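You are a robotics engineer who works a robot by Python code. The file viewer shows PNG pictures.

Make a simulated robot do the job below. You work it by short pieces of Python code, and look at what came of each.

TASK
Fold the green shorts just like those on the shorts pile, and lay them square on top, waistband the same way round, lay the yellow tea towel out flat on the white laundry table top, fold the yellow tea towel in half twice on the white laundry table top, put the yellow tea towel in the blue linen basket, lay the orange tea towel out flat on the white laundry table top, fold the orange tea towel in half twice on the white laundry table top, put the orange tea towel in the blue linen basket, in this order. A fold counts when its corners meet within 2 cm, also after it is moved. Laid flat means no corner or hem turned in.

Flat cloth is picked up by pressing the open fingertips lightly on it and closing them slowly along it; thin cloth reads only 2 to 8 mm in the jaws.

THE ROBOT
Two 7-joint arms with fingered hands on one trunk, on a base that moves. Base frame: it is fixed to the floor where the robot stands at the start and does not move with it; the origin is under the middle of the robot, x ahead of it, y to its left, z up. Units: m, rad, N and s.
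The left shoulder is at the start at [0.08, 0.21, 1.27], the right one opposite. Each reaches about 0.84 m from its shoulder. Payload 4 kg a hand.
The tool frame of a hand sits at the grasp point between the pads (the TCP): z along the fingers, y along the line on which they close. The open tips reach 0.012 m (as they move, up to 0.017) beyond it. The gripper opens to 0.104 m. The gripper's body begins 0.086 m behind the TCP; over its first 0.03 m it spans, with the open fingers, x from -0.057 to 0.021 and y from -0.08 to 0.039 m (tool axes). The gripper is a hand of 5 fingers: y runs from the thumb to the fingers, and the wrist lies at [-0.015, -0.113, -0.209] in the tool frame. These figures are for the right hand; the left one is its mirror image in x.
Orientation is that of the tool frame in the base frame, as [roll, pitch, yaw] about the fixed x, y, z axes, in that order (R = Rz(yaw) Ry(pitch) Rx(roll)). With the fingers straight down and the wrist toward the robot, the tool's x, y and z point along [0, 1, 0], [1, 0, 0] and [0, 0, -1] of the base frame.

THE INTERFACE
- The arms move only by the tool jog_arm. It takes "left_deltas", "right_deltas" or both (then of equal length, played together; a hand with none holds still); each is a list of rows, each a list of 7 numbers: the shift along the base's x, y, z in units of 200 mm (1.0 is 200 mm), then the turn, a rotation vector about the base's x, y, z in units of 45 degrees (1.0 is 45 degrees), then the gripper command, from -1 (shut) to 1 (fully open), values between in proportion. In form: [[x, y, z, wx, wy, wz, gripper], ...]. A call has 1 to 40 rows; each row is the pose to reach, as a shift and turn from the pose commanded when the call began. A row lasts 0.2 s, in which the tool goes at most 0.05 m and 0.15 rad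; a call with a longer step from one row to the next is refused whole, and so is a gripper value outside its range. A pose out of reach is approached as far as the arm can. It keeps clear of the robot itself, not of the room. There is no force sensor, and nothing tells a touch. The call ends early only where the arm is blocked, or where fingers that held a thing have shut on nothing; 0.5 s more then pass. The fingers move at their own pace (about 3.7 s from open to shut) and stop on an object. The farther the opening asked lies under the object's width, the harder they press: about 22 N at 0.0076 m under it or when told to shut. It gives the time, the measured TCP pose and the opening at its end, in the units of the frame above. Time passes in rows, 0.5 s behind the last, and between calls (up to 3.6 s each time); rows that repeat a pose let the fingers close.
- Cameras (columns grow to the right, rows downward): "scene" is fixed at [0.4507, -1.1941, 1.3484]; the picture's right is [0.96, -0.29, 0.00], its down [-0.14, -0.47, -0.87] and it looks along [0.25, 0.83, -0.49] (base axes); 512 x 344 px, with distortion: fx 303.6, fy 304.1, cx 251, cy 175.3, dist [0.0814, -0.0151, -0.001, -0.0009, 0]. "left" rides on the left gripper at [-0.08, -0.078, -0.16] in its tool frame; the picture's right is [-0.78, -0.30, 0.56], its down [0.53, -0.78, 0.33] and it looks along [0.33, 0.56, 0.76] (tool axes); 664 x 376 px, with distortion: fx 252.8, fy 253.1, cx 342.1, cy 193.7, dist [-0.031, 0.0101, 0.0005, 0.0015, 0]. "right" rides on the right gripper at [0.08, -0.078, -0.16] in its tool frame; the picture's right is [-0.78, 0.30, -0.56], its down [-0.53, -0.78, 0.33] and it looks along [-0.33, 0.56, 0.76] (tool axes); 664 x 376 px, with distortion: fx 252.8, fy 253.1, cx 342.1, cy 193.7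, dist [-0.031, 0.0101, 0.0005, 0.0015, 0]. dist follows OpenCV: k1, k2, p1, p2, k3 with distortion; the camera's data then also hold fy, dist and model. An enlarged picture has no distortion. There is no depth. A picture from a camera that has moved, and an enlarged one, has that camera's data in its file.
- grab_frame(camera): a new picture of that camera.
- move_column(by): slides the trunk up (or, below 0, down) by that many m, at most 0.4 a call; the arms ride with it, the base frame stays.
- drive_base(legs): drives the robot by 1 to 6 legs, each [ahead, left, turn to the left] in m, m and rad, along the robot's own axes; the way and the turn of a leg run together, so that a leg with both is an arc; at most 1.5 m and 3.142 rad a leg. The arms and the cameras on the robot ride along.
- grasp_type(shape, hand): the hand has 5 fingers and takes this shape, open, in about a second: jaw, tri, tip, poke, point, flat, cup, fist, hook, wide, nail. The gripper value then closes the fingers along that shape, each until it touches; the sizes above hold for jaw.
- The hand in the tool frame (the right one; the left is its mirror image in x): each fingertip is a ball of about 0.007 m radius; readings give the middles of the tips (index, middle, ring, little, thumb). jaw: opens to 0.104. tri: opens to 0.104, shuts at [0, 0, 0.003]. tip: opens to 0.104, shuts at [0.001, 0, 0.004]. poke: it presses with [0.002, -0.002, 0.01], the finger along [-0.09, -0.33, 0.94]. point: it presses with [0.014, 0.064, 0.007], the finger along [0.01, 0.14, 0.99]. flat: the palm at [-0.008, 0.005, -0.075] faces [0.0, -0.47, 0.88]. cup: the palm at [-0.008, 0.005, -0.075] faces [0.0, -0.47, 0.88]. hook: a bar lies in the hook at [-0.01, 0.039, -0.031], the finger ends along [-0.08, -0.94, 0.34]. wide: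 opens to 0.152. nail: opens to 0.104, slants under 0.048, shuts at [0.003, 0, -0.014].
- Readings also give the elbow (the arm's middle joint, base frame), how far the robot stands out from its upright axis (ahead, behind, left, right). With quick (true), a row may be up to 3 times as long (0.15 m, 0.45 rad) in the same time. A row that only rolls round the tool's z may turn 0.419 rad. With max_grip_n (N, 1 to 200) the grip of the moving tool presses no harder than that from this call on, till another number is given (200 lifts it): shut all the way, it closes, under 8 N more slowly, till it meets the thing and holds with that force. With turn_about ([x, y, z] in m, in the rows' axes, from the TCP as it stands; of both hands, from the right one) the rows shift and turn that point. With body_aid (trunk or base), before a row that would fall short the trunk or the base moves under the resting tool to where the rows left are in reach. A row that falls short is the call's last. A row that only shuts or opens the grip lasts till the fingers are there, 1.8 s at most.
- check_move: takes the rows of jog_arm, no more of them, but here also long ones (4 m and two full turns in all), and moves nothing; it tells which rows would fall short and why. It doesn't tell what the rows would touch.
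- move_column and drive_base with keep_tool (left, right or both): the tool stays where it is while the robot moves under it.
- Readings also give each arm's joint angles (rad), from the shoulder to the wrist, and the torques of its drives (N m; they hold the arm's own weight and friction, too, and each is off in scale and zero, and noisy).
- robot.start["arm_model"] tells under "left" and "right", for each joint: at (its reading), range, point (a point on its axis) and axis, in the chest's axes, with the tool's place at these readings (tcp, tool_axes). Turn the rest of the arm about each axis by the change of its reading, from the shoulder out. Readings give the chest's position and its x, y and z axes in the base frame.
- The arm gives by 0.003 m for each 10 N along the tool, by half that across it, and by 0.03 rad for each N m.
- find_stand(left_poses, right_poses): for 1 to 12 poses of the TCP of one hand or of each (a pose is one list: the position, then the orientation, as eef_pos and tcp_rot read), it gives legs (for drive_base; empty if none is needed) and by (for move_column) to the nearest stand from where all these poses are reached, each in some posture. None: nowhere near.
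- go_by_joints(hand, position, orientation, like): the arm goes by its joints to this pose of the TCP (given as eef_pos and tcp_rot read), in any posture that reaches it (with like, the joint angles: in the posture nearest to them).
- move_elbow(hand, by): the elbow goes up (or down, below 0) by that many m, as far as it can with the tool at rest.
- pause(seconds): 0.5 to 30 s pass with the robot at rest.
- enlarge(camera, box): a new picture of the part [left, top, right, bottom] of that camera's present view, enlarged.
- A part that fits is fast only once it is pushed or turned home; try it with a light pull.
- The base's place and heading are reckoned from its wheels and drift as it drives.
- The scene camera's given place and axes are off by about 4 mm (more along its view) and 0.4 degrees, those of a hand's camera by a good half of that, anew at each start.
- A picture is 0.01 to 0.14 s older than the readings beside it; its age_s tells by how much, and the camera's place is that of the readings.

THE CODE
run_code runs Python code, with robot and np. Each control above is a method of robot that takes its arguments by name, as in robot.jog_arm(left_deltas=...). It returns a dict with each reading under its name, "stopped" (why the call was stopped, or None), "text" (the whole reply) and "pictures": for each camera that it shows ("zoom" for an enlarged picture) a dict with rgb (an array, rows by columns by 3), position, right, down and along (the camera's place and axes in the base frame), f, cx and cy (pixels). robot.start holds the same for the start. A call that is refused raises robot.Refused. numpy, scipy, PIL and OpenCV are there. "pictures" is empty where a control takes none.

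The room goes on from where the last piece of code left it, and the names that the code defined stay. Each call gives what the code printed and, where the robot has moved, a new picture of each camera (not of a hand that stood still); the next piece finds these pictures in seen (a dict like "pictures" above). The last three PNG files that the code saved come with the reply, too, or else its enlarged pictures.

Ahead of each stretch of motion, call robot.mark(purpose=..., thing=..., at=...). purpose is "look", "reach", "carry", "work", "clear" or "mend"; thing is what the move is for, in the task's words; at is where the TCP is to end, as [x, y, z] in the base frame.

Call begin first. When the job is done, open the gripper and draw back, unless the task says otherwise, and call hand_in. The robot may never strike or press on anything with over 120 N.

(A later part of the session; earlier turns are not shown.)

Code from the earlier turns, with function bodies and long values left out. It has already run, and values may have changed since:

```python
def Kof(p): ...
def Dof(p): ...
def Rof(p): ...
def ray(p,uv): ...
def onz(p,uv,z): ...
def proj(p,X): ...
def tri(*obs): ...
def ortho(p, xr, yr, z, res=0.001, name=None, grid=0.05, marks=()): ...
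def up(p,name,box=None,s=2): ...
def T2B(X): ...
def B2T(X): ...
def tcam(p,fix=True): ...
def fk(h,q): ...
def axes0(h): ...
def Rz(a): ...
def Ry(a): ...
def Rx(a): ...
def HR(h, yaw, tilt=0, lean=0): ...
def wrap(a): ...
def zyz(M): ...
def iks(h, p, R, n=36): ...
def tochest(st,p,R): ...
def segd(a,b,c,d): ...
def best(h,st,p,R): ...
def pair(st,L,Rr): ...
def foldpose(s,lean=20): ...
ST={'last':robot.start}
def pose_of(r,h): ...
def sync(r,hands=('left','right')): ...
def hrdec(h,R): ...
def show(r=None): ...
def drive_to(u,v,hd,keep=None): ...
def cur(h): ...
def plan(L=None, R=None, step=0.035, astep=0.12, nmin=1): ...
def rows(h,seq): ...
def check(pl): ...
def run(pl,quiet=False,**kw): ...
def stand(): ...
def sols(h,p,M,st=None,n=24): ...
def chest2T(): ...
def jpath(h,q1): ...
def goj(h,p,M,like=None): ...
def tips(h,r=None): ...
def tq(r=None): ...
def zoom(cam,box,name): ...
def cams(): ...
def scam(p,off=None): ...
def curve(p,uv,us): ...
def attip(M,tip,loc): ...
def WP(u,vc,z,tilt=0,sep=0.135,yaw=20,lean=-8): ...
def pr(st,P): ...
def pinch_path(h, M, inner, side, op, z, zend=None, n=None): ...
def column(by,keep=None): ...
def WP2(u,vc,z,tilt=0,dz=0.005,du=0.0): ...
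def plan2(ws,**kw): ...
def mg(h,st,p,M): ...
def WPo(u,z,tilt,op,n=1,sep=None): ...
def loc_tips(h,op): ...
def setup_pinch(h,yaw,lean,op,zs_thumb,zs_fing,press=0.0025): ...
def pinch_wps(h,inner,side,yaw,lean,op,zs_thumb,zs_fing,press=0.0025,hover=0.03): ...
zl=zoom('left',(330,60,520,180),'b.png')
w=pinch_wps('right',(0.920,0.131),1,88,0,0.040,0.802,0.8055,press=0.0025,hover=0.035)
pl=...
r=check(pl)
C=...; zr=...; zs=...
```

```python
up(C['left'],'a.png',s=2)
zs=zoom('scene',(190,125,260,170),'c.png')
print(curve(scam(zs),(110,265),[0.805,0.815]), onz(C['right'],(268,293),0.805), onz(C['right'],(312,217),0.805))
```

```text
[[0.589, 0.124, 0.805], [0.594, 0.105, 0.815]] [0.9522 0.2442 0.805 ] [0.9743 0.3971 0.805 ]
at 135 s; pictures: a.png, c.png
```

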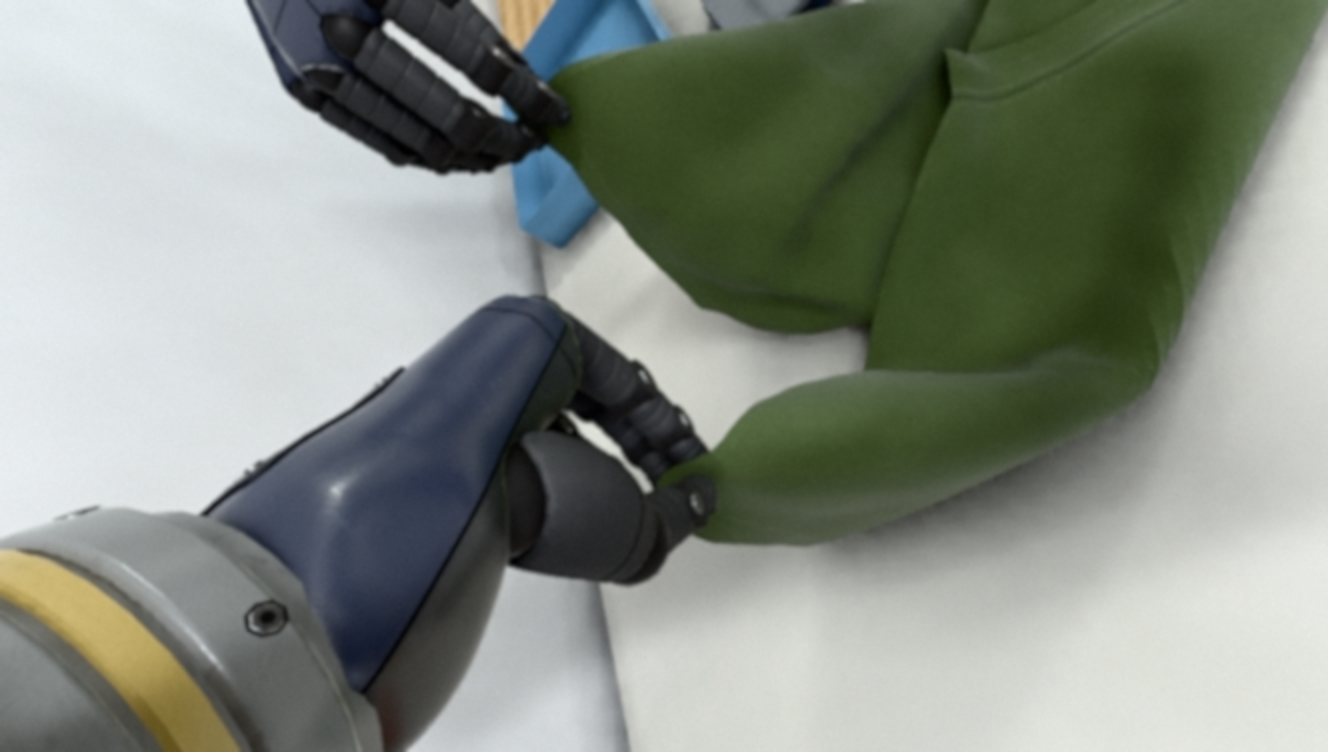

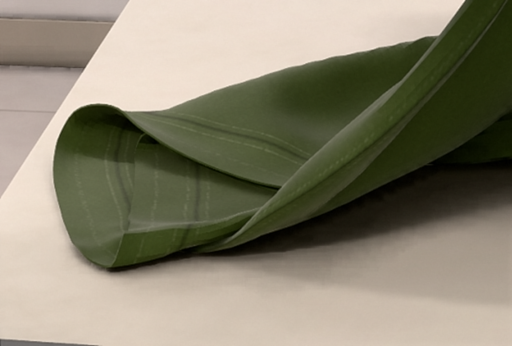

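```python
zs=zoom('scene',(250,115,320,165),'c.png'); zr=zoom('right',(220,170,380,310),'a.png')
```

```text
at 135 s; pictures: c.png, a.png
```

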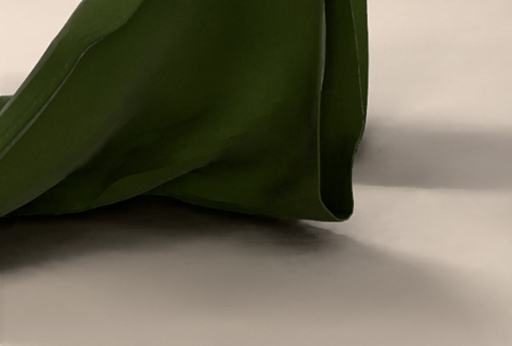

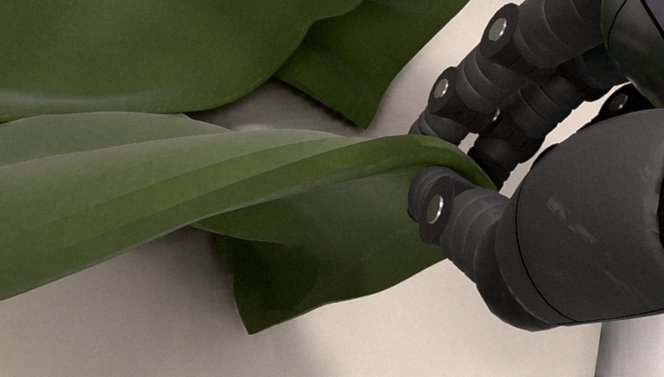

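```python
print(tri((zr,(249,334)),(scam(zs),(340,221))))
M=HR('right',88,0)
pl=plan(R=[([0.925,0.31,1.06],M,0),([0.945,0.27,1.035],M,0),([0.965,0.19,0.985],M,0),([0.982,0.11,0.915],HR('right',88,4),0),([0.99,0.045,0.83],HR('right',88,10),0)],step=0.022)
r=check(pl)
if 'every row' in r['text']:
    run(pl); C=cams()
    ortho(C['right'],(0.45,1.1),(-0.05,0.5),0.808,res=0.0008,name='a.png');ortho(C['left'],(0.45,1.1),(-0.05,0.5),0.808,res=0.0008,name='b.png');zs=zoom('scene',(185,85,335,185),'c.png')
```

```text
(array([0.9515, 0.2398, 0.8261]), [0.0037, 0.0037])
21 rows: every row is in reach
right fingertips at the last pose, as now bent (base frame): [[0.93, -0.323, 0.828], [0.946, -0.332, 0.828], [0.958, -0.345, 0.83], [0.972, -0.35, 0.843], [0.928, -0.339, 0.83]]
t 140.1 stopped None base [0.3814 0.1997] 0.33 chest z 1.2599
left T [0.9247 0.461  1.0093] err mm [-0.3  1.  -0.7] rot err 0.2 open 0.0032 q [0.693, 0.99, -0.648, 1.185, 1.255, -1.794, -1.4] elbow [0.6354 0.5749 1.082 ]
right T [0.9913 0.0449 0.8293] err mm [ 1.3 -0.1 -0.7] rot err 0.3 open 0.0057 q [0.188, 1.134, -0.433, 0.044, 1.253, -1.396, -1.953] elbow [ 0.7176 -0.0653  1.117 ]
at 140 s; pictures: scene, right, a.png, b.png, c.png
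```

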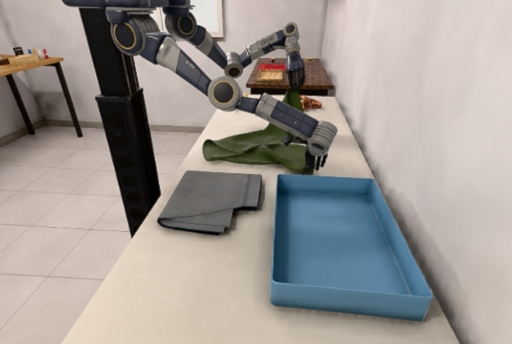

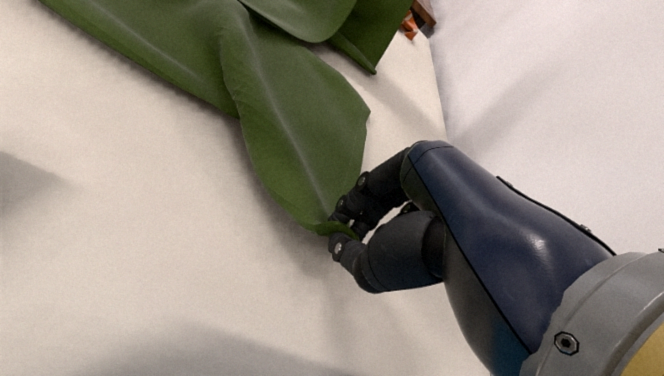

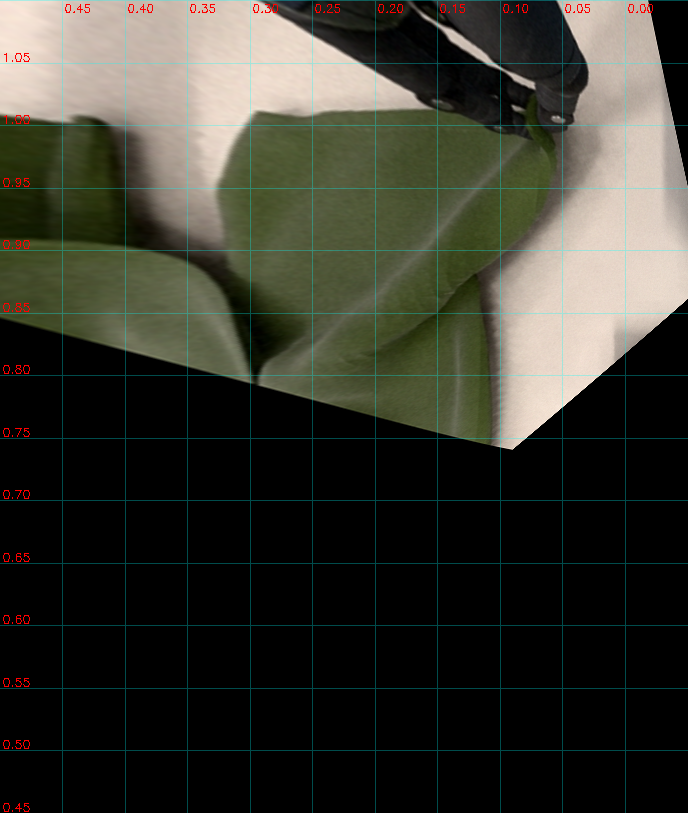

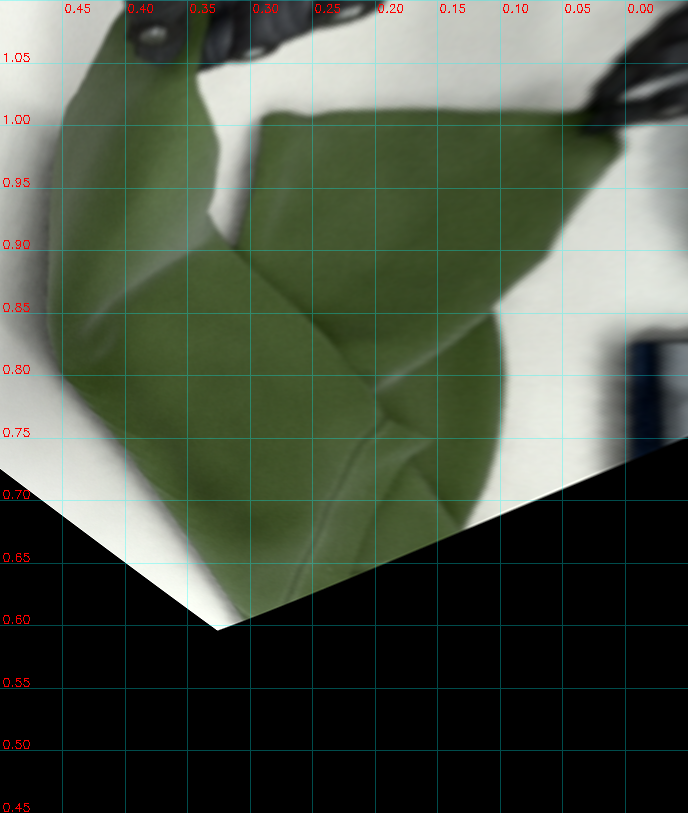

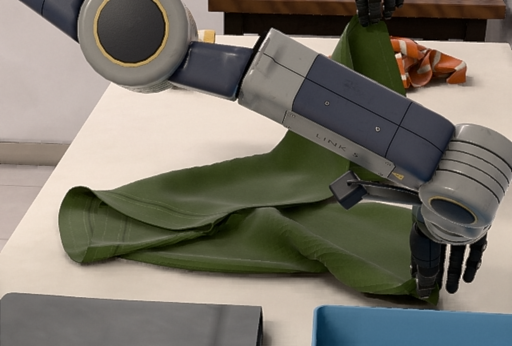

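```python
pl=plan(R=[([0.99,0.036,0.828],HR('right',88,10),0.03,5),([0.988,0.015,0.838],HR('right',88,10),0.035,2),([0.97,0.015,0.90],HR('right',88,0),0.04),([0.80,0.12,0.94],HR('right',90,0),0.04)],step=0.03)
r=check(pl)
if 'every row' in r['text']:
    run(pl)
    r=drive_to(0.30,0.19,-18,keep='left')
    pl=plan(R=[([0.61,0.125,0.885],HR('right',85,0),0.04)])
    r=check(pl)
    if 'every row' in r['text']:
        run(pl); C=cams()
        ortho(C['right'],(0.45,0.85),(0.0,0.45),0.812,res=0.0005,name='a.png',grid=0.02);zs=zoom('scene',(190,125,260,175),'c.png')
```

```text
17 rows: every row is in reach
right fingertips at the last pose, as now bent (base frame): [[0.783, -0.181, 0.936], [0.798, -0.19, 0.936], [0.812, -0.202, 0.939], [0.827, -0.205, 0.952], [0.781, -0.197, 0.94]]
t 144.1 stopped None base [0.3814 0.1997] 0.33 chest z 1.2593
left T [0.9245 0.461  1.0094] err mm [-0.5  1.  -0.6] rot err 0.2 open 0.0032 q [0.691, 0.991, -0.648, 1.182, 1.255, -1.794, -1.4] elbow [0.6363 0.5753 1.082 ]
right T [0.799  0.1199 0.9398] err mm [-1.  -0.1 -0.2] rot err 0.4 open 0.0403 q [0.513, 0.524, -0.737, 1.693, 1.0, -1.765, -1.005] elbow [ 0.5721 -0.0877  0.992 ]
t 147.4 stopped None base [0.2998 0.1914] -17.61 chest z 1.26
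left T [0.9217 0.4668 1.0086] err mm [0. 0. 0.] rot err 0.0 open 0.0032 q [0.986, 1.07, -0.559, 0.969, 1.201, -1.827, -1.557] elbow [0.6271 0.5347 1.101 ]
right T [ 0.6728 -0.0149  0.9401] err mm [0. 0. 0.] rot err 0.0 open 0.0403 q [0.513, 0.524, -0.735, 1.689, 1.002, -1.765, -1.009] elbow [ 0.3929 -0.1436  0.993 ]
5 rows: every row is in reach
right fingertips at the last pose, as now bent (base frame): [[0.618, -0.091, 0.881], [0.633, -0.099, 0.881], [0.648, -0.107, 0.885], [0.662, -0.111, 0.897], [0.598, -0.142, 0.882]]
t 149.0 stopped None base [0.2999 0.1914] -17.61 chest z 1.26
left T [0.9217 0.4664 1.0088] err mm [-0.1 -0.4  0.2] rot err 0.0 open 0.0032 q [0.986, 1.07, -0.559, 0.97, 1.201, -1.827, -1.557] elbow [0.6271 0.5347 1.101 ]
right T [0.6094 0.1248 0.8847] err mm [-0.6 -0.2 -0.3] rot err 0.5 open 0.0403 q [0.332, 0.283, -0.93, 1.778, 0.81, -1.614, -0.997] elbow [ 0.3577 -0.09    0.969 ]
at 149 s; pictures: scene, right, left, a.png, c.png
```

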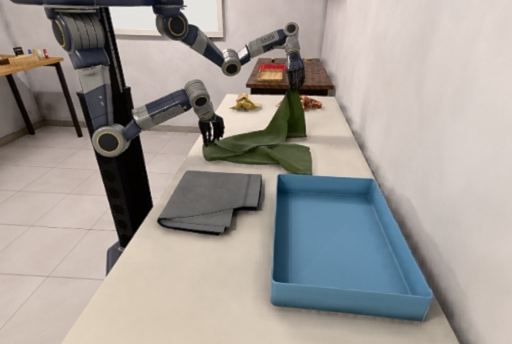

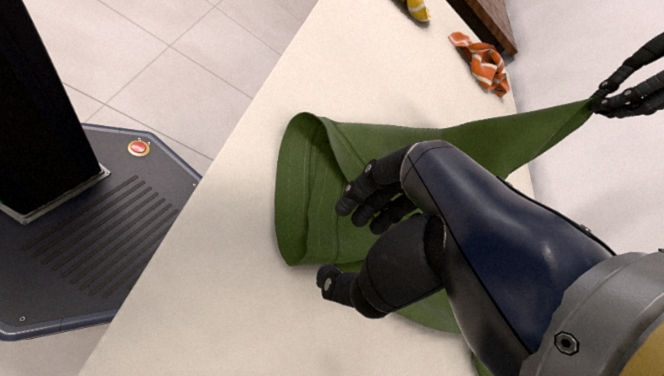

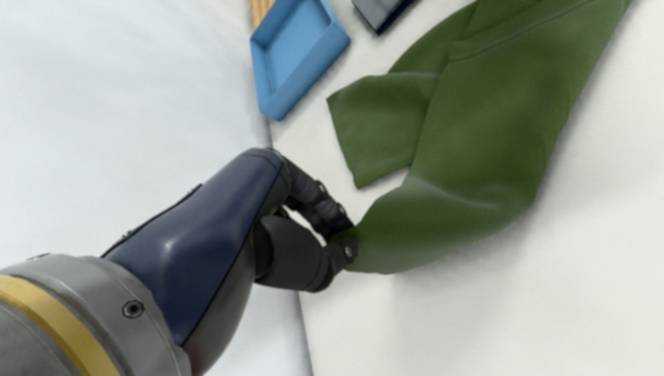

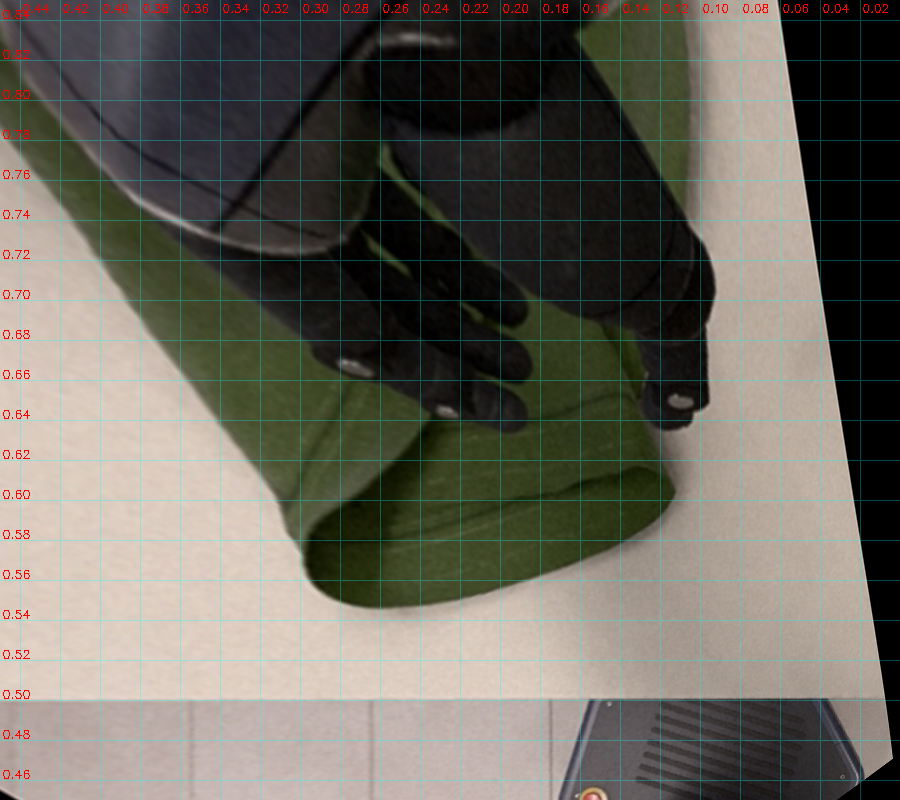

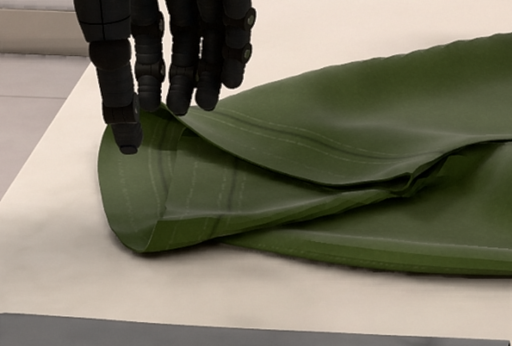

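```python
w=pinch_wps('right',(0.62,0.158),1,100,0,0.042,0.802,0.805,press=0.0025,hover=0.035)
pl=plan(R=w)
r=check(pl)
if 'every row' in r['text']:
    run(pl); tq()
    M=HR('right',90,0)
    pl=plan(R=[([0.615,0.15,0.88],HR('right',95,0),0),([0.575,0.15,0.885],M,0),([0.548,0.15,0.845],M,0)],step=0.02)
    r=check(pl)
    if ST['last']['right_opening']>0.0015 and 'every row' in r['text']:
        run(pl); C=cams()
        ortho(C['left'],(0.45,1.1),(-0.05,0.5),0.808,res=0.0008,name='b.png');zs=zoom('scene',(180,85,335,185),'c.png')
```

```text
17 rows: every row is in reach
right fingertips at the last pose, as now bent (base frame): [[0.631, -0.074, 0.809], [0.647, -0.077, 0.809], [0.664, -0.081, 0.813], [0.678, -0.082, 0.826], [0.625, -0.128, 0.806]]
t 152.8 stopped None base [0.2999 0.1914] -17.61 chest z 1.26
left T [0.9212 0.4667 1.0089] err mm [-0.5 -0.1  0.3] rot err 0.0 open 0.0032 q [0.986, 1.07, -0.559, 0.97, 1.201, -1.827, -1.557] elbow [0.6271 0.5347 1.101 ]
right T [0.6216 0.1477 0.8121] err mm [-0.2  0.1  1. ] rot err 0.2 open 0.0069 q [0.225, 0.36, -0.934, 1.415, 0.993, -1.475, -1.37] elbow [ 0.3819 -0.0962  0.975 ]
   left tq [0.35, 15.51, 2.69, 4.19, 0.76, 0.13, 0.03] tips z [0.9974 0.9997 1.006  1.0197 1.0005] local [ 0.0109  0.0041  0.0078  0.0037 -0.0038  0.0014]
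   right tq [-0.11, 5.53, 1.39, 5.12, 0.57, 0.27, -0.04] tips z [0.8021 0.8026 0.8057 0.8195 0.8054] local [ 0.0116  0.0039  0.0095  0.0033 -0.0008 -0.0004]
10 rows: every row is in reach
right fingertips at the last pose, as now bent (base frame): [[0.563, -0.058, 0.841], [0.577, -0.067, 0.842], [0.591, -0.076, 0.845], [0.605, -0.08, 0.858], [0.562, -0.072, 0.845]]
t 155.3 stopped None base [0.2999 0.1914] -17.61 chest z 1.2597
left T [0.9213 0.4667 1.0088] err mm [-0.4 -0.1  0.2] rot err 0.0 open 0.0032 q [0.984, 1.07, -0.559, 0.969, 1.201, -1.827, -1.555] elbow [0.628  0.5351 1.101 ]
right T [0.5475 0.1504 0.8453] err mm [-0.5  0.4  0.3] rot err 0.3 open 0.0067 q [0.424, -0.021, -0.986, 1.836, 0.609, -1.628, -1.222] elbow [ 0.2849 -0.0346  0.96  ]
at 155 s; pictures: scene, right, b.png, c.png
```

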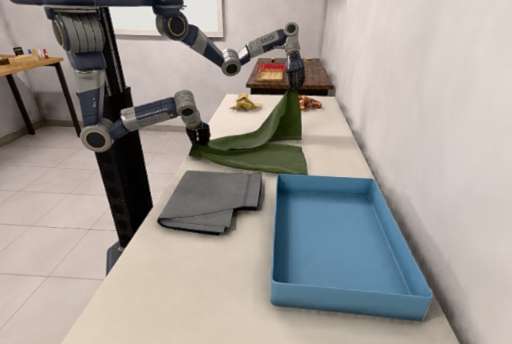

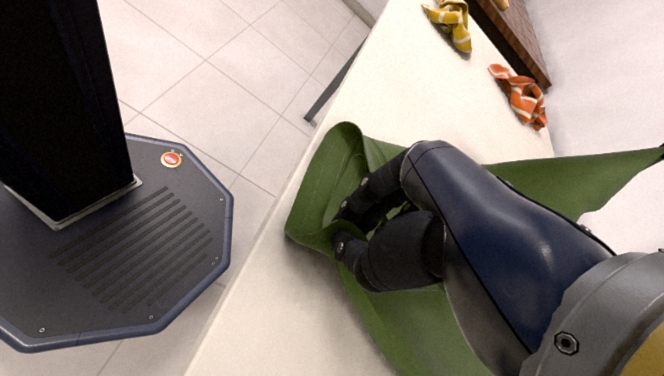

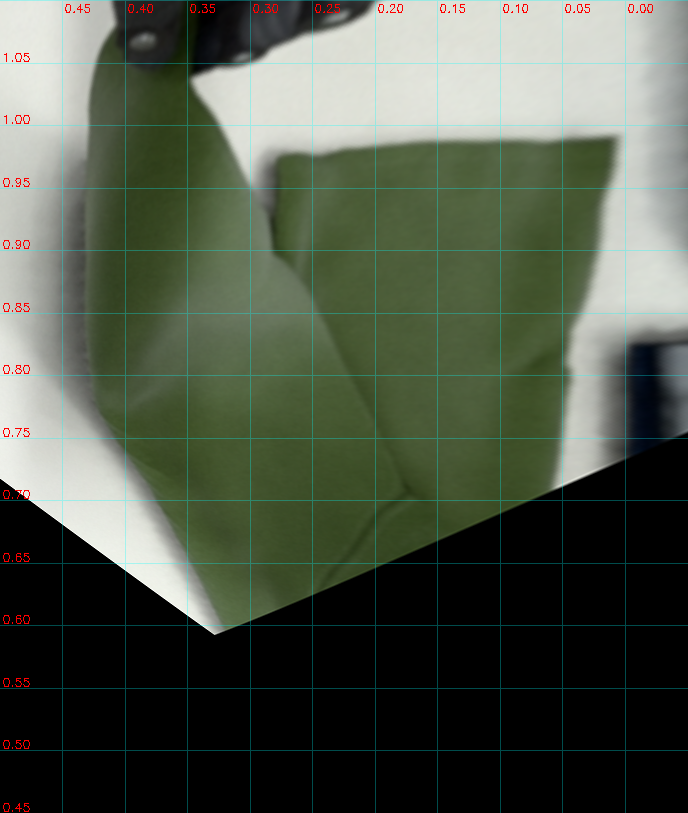

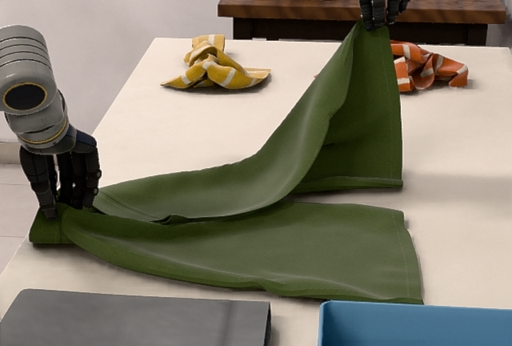

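```python
M=HR('right',90,0)
pl=plan(R=[([0.53,0.146,0.832],M,0),([0.518,0.143,0.82],HR('right',90,6),0),([0.518,0.135,0.82],HR('right',90,8),0.03,5),([0.518,0.115,0.828],HR('right',90,8),0.035,2),([0.53,0.115,0.88],HR('right',90,0),0.04),([0.62,0.12,0.92],HR('right',85,0),0.045)],step=0.025)
r=check(pl)
if 'every row' in r['text']:
    run(pl); C=cams()
    ortho(C['right'],(0.42,0.85),(0.0,0.45),0.812,res=0.0005,name='a.png',grid=0.02);ortho(C['left'],(0.45,1.1),(-0.05,0.5),0.808,res=0.0008,name='b.png');zs=zoom('scene',(175,120,265,180),'c.png')
```

```text
16 rows: every row is in reach
right fingertips at the last pose, as now bent (base frame): [[0.62, -0.114, 0.916], [0.632, -0.124, 0.917], [0.646, -0.134, 0.919], [0.659, -0.14, 0.932], [0.618, -0.127, 0.92]]
t 159.1 stopped None base [0.2999 0.1914] -17.61 chest z 1.2594
left T [0.9211 0.4667 1.009 ] err mm [-0.6 -0.   0.4] rot err 0.0 open 0.0032 q [0.986, 1.07, -0.557, 0.972, 1.203, -1.829, -1.555] elbow [0.6271 0.5347 1.101 ]
right T [0.6199 0.1205 0.9204] err mm [-0.1  0.5  0.4] rot err 0.2 open 0.0439 q [0.295, 0.401, -0.897, 1.803, 0.908, -1.665, -0.902] elbow [ 0.3874 -0.1069  0.978 ]
at 159 s; pictures: scene, right, a.png, b.png, c.png
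```

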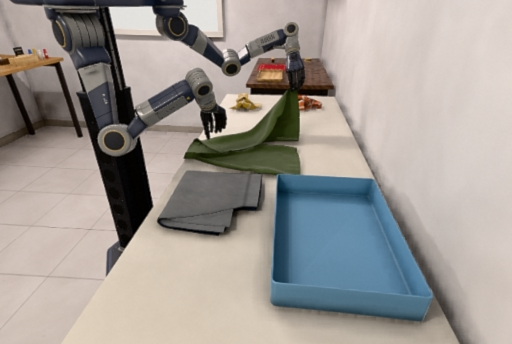

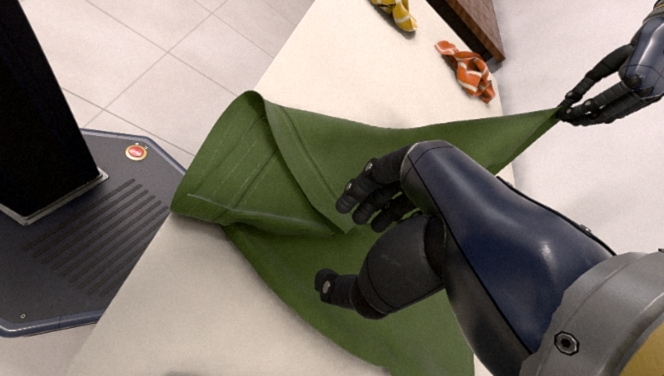

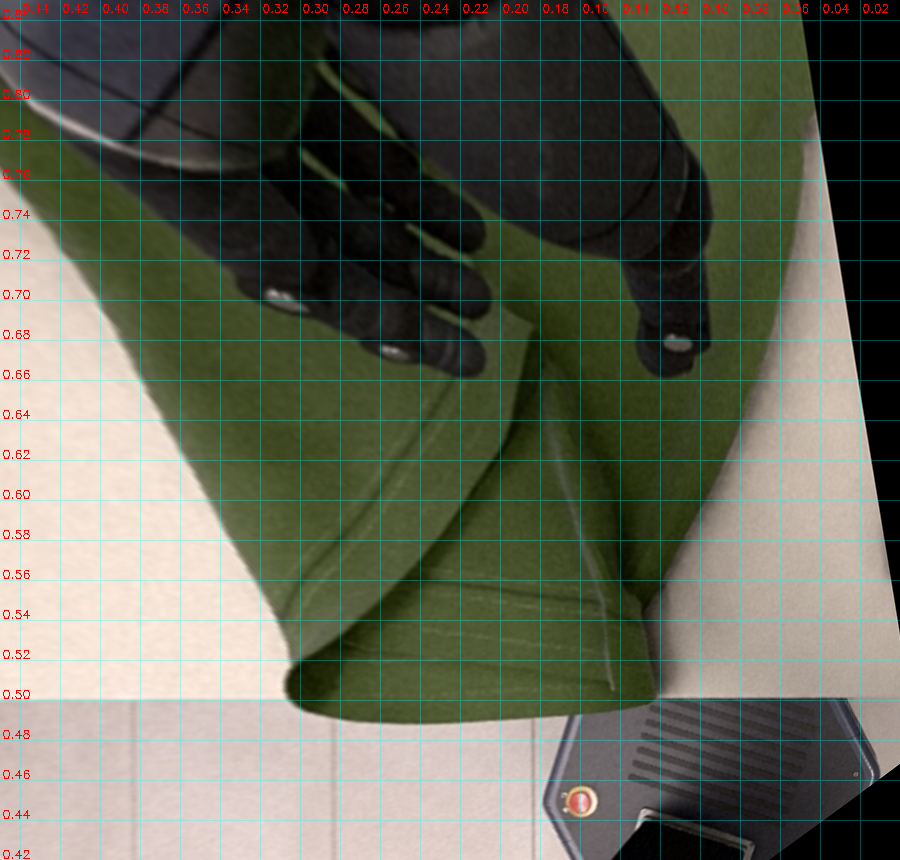

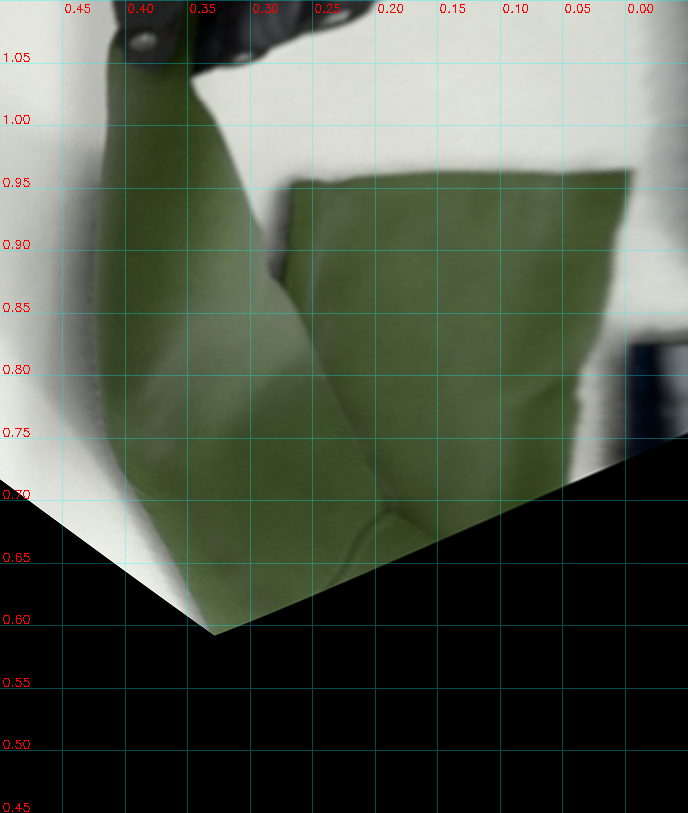

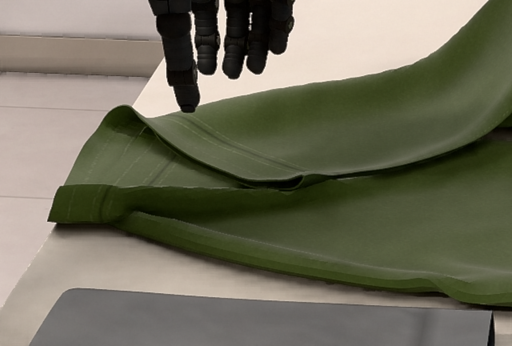

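```python
zr=zoom('right',(280,170,400,260),'a.png'); zl=zoom('left',(400,0,560,110),'b.png'); zs=zoom('scene',(205,140,245,167),'c.png')
```

```text
at 159 s; pictures: a.png, b.png, c.png
```

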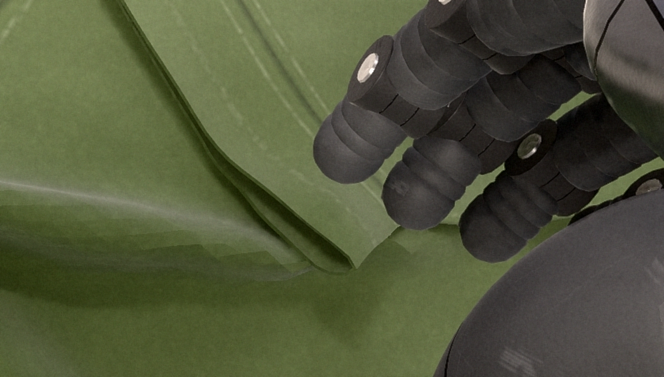

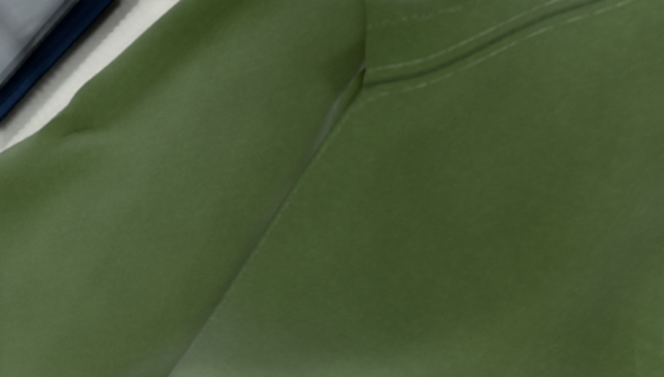

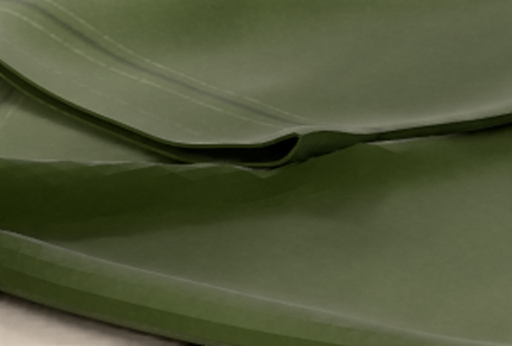

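```python
X,e=tri((zr,(357,266)),(scam(zs),(298,135))); print(X,e)
yaw=105; d=np.array([np.cos(np.radians(yaw)),np.sin(np.radians(yaw))])
inner=X[:2]+d*0.038+np.array([-0.003,0])
w=pinch_wps('right',inner,1,yaw,6,0.040,0.813,0.811,press=0.002,hover=0.03)
print(w[1][0])
pl=plan(R=w)
r=check(pl)
if 'every row' in r['text']:
    run(pl); tq()
    p,M,_=cur('right')
    run(plan(R=[(p+[-0.03,0.0,0.06],HR('right',95,0,4),0)],step=0.02))
    zr=zoom('right',(200,130,460,330),'a.png');zs=zoom('scene',(175,110,275,180),'c.png')
```

```text
[0.6764 0.1733 0.8299] [0.0015, 0.0015]
[0.6707 0.1835 0.8207]
18 rows: every row is in reach
right fingertips at the last pose, as now bent (base frame): [[0.69, -0.041, 0.816], [0.707, -0.043, 0.817], [0.723, -0.044, 0.823], [0.737, -0.044, 0.837], [0.688, -0.1, 0.818]]
t 163.2 stopped None base [0.2999 0.1914] -17.61 chest z 1.2594
left T [0.9215 0.4667 1.0087] err mm [-0.3 -0.1  0.1] rot err 0.0 open 0.0032 q [0.986, 1.07, -0.557, 0.972, 1.201, -1.829, -1.555] elbow [0.6271 0.5347 1.101 ]
right T [0.6658 0.2001 0.8204] err mm [-0.5  0.2  0.2] rot err 0.1 open 0.0064 q [-0.031, 0.548, -0.941, 1.286, 1.014, -1.325, -1.316] elbow [ 0.4451 -0.0895  0.997 ]
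   left tq [0.48, 15.4, 2.62, 4.34, 0.81, 0.11, 0.04] tips z [0.9972 0.9995 1.0058 1.0195 1.0003] local [ 0.0109  0.0041  0.0078  0.0037 -0.0038  0.0014]
   right tq [-0.14, 8.54, 2.32, 5.55, 0.78, 0.36, -0.02] tips z [0.808  0.8118 0.8166 0.8301 0.8129] local [ 0.0109  0.0047  0.008   0.0026 -0.0015  0.0003]
t 164.6 stopped None base [0.2999 0.1914] -17.61 chest z 1.2606
left T [0.9213 0.4666 1.0089] err mm [-0.5 -0.2  0.3] rot err 0.0 open 0.0032 q [0.986, 1.068, -0.559, 0.97, 1.201, -1.827, -1.557] elbow [0.6271 0.5347 1.101 ]
right T [0.6357 0.1994 0.8802] err mm [-0.6 -0.5 -0. ] rot err 0.3 open 0.0039 q [0.047, 0.485, -0.956, 1.581, 0.906, -1.433, -0.984] elbow [ 0.4255 -0.0944  0.99  ]
at 165 s; pictures: scene, right, a.png, c.png
```

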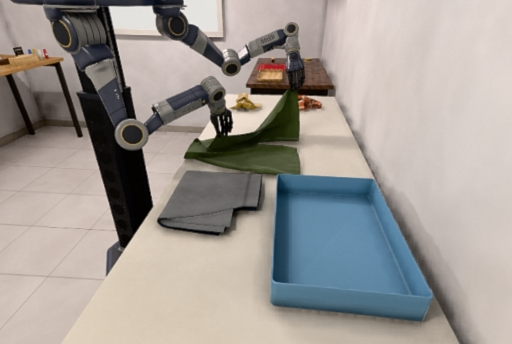

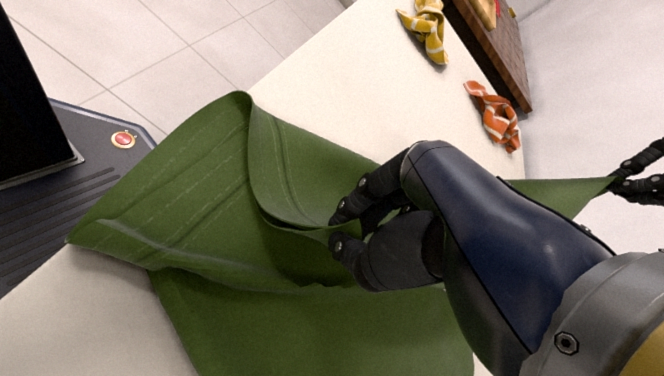

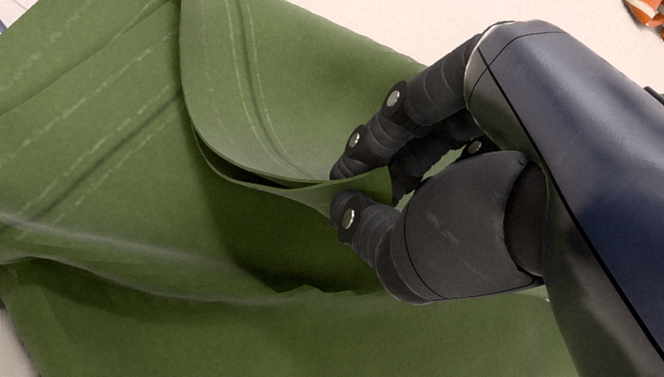

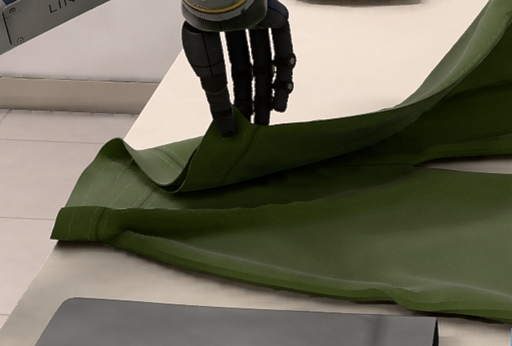

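```python
W=[(([0.925,0.31,1.075],HR('left',-88,-5,10)),([0.55,0.20,0.915],HR('right',80,5))),
   (([0.935,0.135,1.016],HR('left',-86,-12,15)),([0.525,0.183,0.894],HR('right',68,8))),
   (([0.935,0.035,0.835],HR('left',-84,-20,18)),([0.518,0.153,0.832],HR('right',62,15)))]
for st in [(0.30,0.19,-17.6,1.26),(0.28,0.12,-18,1.26),(0.28,0.10,-10,1.26),(0.28,0.06,-10,1.26),(0.26,0.08,-20,1.26),(0.26,0.04,-20,1.26)]:
    print(st,[pr(st,w) for w in W])
```

```text
(0.3, 0.19, -17.6, 1.26) [(0.54, 0.57, 0.334), (0.63, 0.44, 0.355), (0.48, 0.58, 0.347)]
(0.28, 0.12, -18, 1.26) [(0.54, 0.76, 0.293), (0.63, 0.61, 0.309), (0.65, 0.51, 0.346)]
(0.28, 0.1, -10, 1.26) [(0.54, 0.7, 0.304), (0.63, 0.57, 0.314), (0.45, 0.54, 0.319)]
(0.28, 0.06, -10, 1.26) [(0.54, 0.8, 0.279), (0.63, 0.67, 0.286), (0.6, 0.72, 0.324)]
(0.26, 0.08, -20, 1.26) [(0.54, 0.93, 0.271), (0.63, 0.77, 0.281), (0.69, 0.53, 0.33)]
(0.26, 0.04, -20, 1.26) [(0.54, 1.03, 0.246), (0.63, 0.87, 0.253), (0.78, 0.69, 0.317)]
at 165 s; pictures: none, as the robot has not moved
```

```python
pl=plan(L=[([0.925,0.39,1.06],HR('left',-88,0,8),0)]+[(*w[0],0) for w in W],R=[([0.59,0.20,0.905],HR('right',88,3,2),0)]+[(*w[1],0) for w in W],step=0.022)
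r=check(pl)
if 'every row' in r['text']:
    run(pl); C=cams()
    ortho(C['right'],(0.42,1.05),(-0.05,0.45),0.812,res=0.0008,name='a.png');ortho(C['left'],(0.45,1.1),(-0.05,0.5),0.808,res=0.0008,name='b.png');zs=zoom('scene',(175,105,325,190),'c.png')
```

```text
28 rows: every row is in reach
left fingertips at the last pose, as now bent (base frame): [[0.872, -0.334, 0.828], [0.885, -0.337, 0.834], [0.899, -0.34, 0.842], [0.907, -0.349, 0.857], [0.877, -0.322, 0.836]]
right fingertips at the last pose, as now bent (base frame): [[0.542, -0.045, 0.831], [0.549, -0.061, 0.831], [0.557, -0.075, 0.833], [0.566, -0.088, 0.845], [0.534, -0.057, 0.832]]
t 171.7 stopped None base [0.2999 0.1914] -17.61 chest z 1.2596
left T [0.9346 0.0344 0.8357] err mm [-0.4 -0.6  0.7] rot err 0.2 open 0.003 q [-0.073, 1.038, -0.86, 0.539, 0.719, -1.016, -0.834] elbow [0.6754 0.2874 1.096 ]
right T [0.5172 0.1524 0.8321] err mm [-0.8 -0.6  0.1] rot err 0.3 open 0.0039 q [0.278, -0.574, -0.457, 1.99, 0.66, -1.248, -1.45] elbow [0.156  0.0571 1.018 ]
at 172 s; pictures: scene, right, left, a.png, b.png, c.png
```

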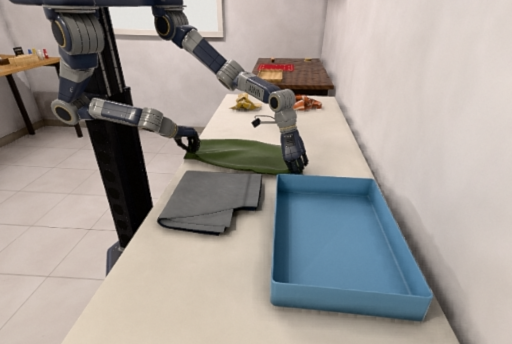

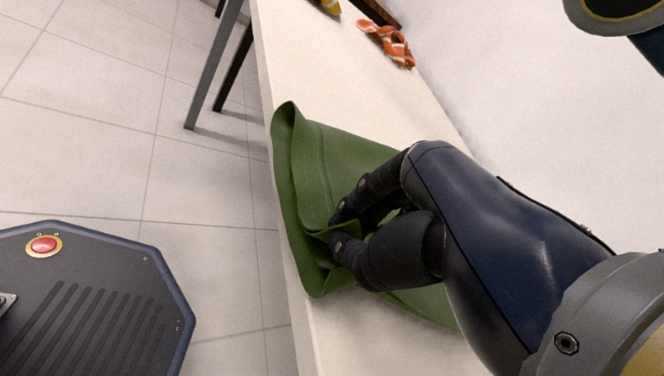

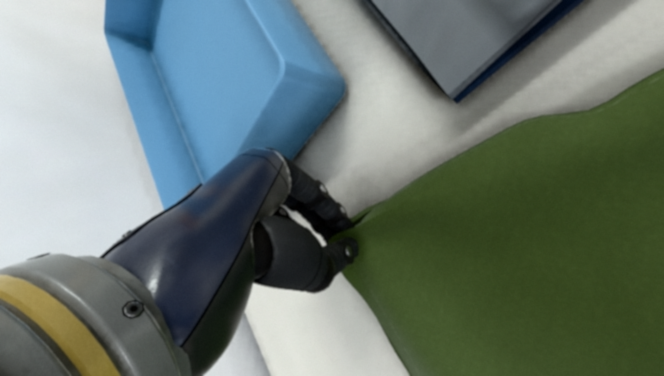

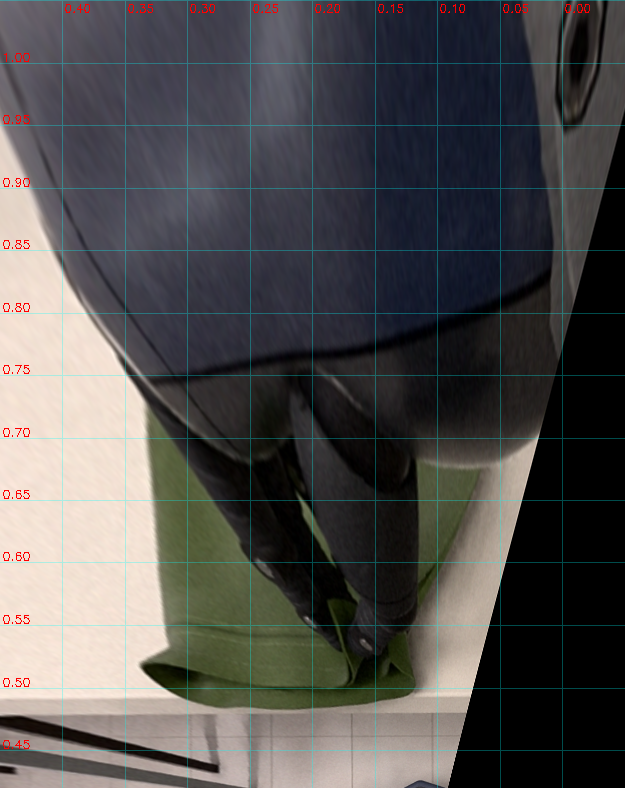

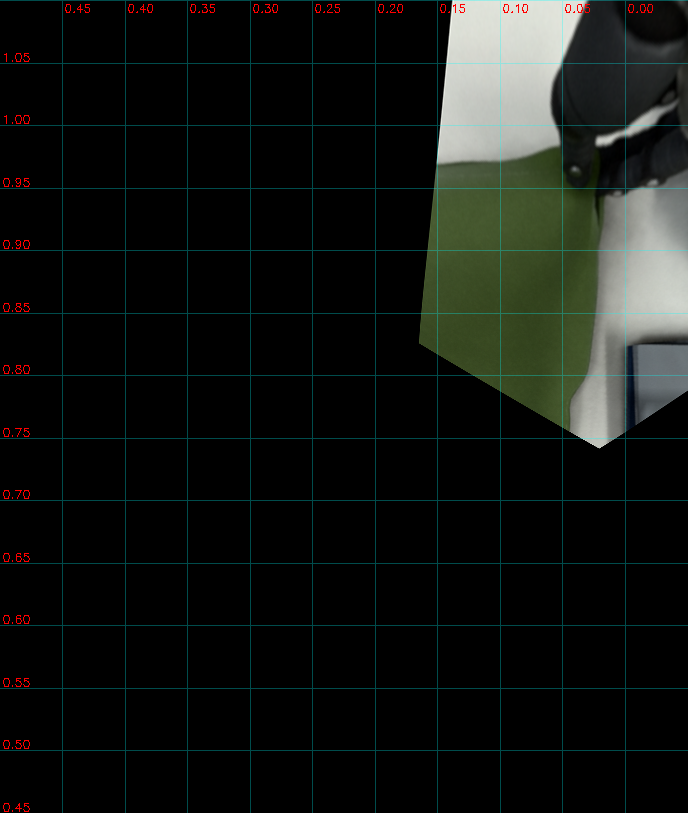

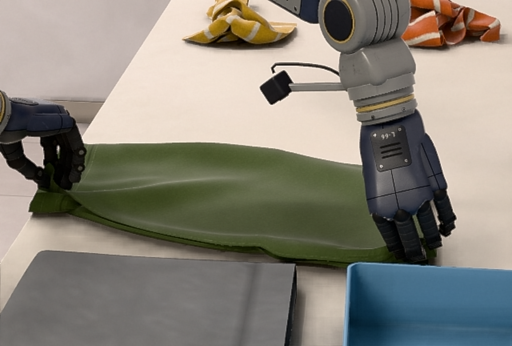

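```python
ML=HR('left',-84,-18,18); MR=HR('right',62,18)
pl=plan(L=[([0.933,0.026,0.826],ML,0,2),([0.933,0.024,0.826],ML,0.028,5),([0.933,0.012,0.842],HR('left',-84,-12,18),0.028,2),([0.92,0.03,0.90],HR('left',-75,0,12),0.03),([0.86,0.27,0.98],HR('left',-25,0,0),0.05)],
        R=[([0.507,0.143,0.83],MR,0),([0.502,0.134,0.83],MR,0.028),([0.494,0.118,0.838],MR,0.03),([0.50,0.11,0.89],HR('right',62,8),0.035),([0.60,0.04,0.97],HR('right',50,0),0.05)],step=0.03)
r=check(pl)
if 'every row' in r['text']:
    run(pl); C=cams()
    ortho(C['right'],(0.42,1.05),(-0.05,0.45),0.812,res=0.0008,name='a.png');ortho(C['left'],(0.42,1.05),(-0.05,0.45),0.808,res=0.0008,name='b.png');zs=zoom('scene',(175,115,315,190),'c.png')
```

```text
21 rows: every row is in reach
left fingertips at the last pose, as now bent (base frame): [[0.902, -0.091, 0.977], [0.91, -0.079, 0.978], [0.919, -0.065, 0.981], [0.931, -0.056, 0.993], [0.894, -0.077, 0.98]]
right fingertips at the last pose, as now bent (base frame): [[0.576, -0.182, 0.966], [0.58, -0.199, 0.967], [0.585, -0.215, 0.97], [0.594, -0.228, 0.982], [0.566, -0.192, 0.97]]
t 176.8 stopped None base [0.2999 0.1914] -17.61 chest z 1.2603
left T [0.8591 0.2691 0.9806] err mm [-0.9 -0.9  0.6] rot err 0.1 open 0.0488 q [0.705, 0.527, -0.642, 1.829, 0.401, -1.583, -0.012] elbow [0.5579 0.4301 0.993 ]
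right T [0.6002 0.0402 0.9701] err mm [0.2 0.2 0.1] rot err 0.2 open 0.0495 q [0.288, 0.161, -0.531, 2.18, 0.607, -1.826, -0.62] elbow [ 0.3289 -0.0597  0.961 ]
at 177 s; pictures: scene, right, left, a.png, b.png, c.png
```

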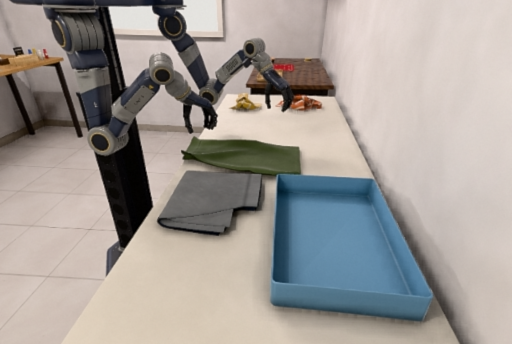

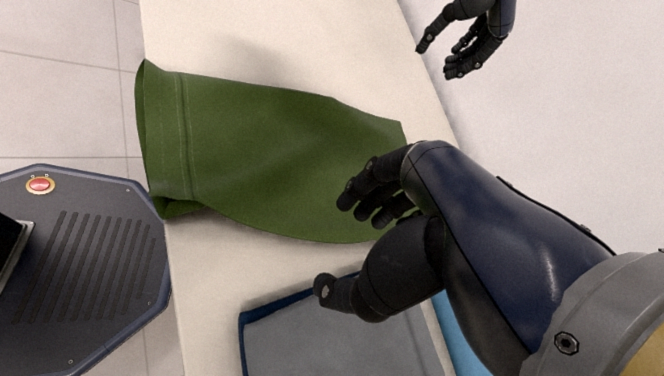

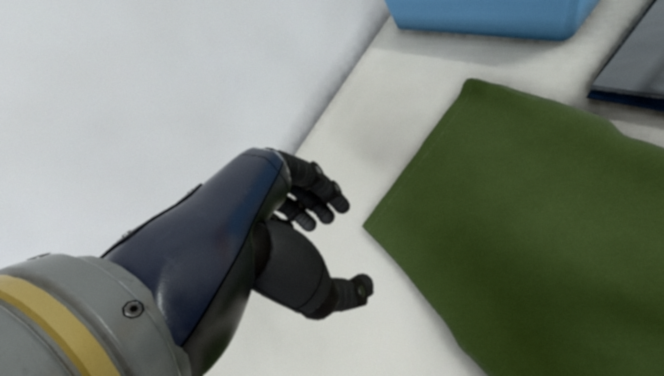

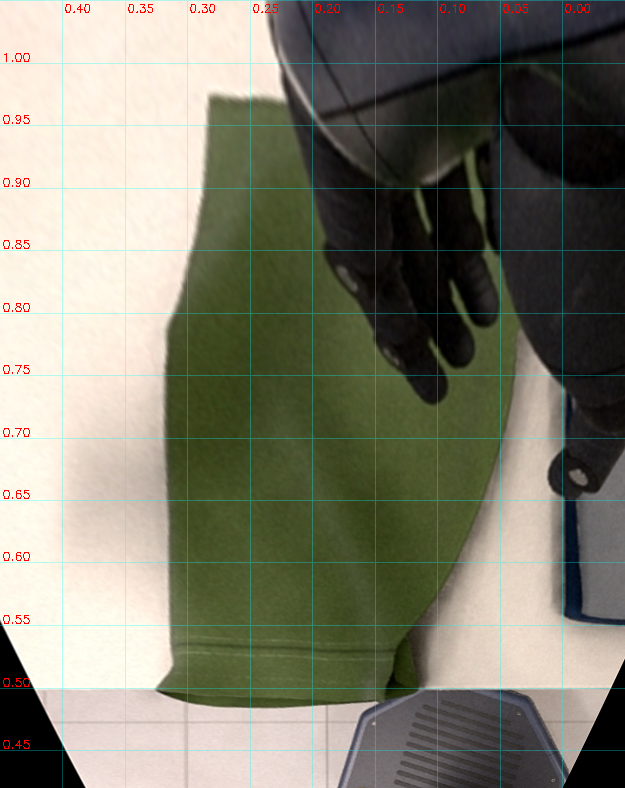

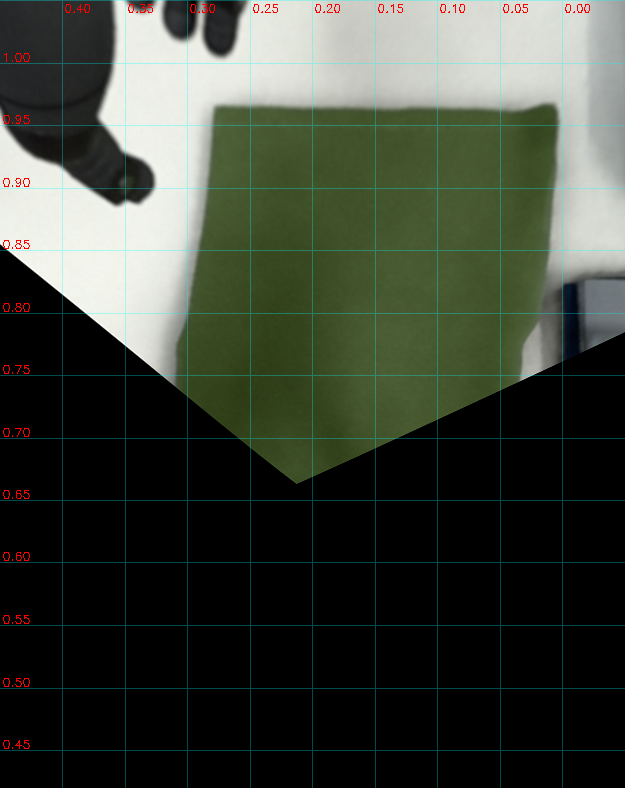

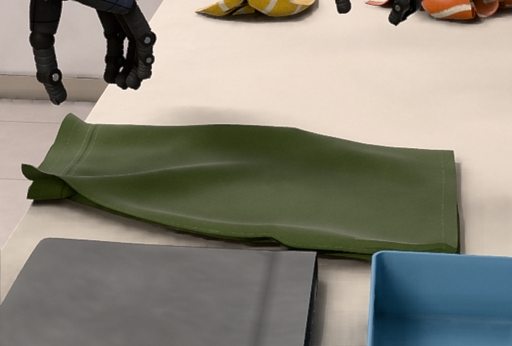

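```python
zr=zoom('right',(110,40,260,240),'a.png'); zs=zoom('scene',(175,130,225,165),'b.png'); zs2=zoom('scene',(265,140,315,180),'c.png')
```

```text
at 177 s; pictures: a.png, b.png, c.png
```

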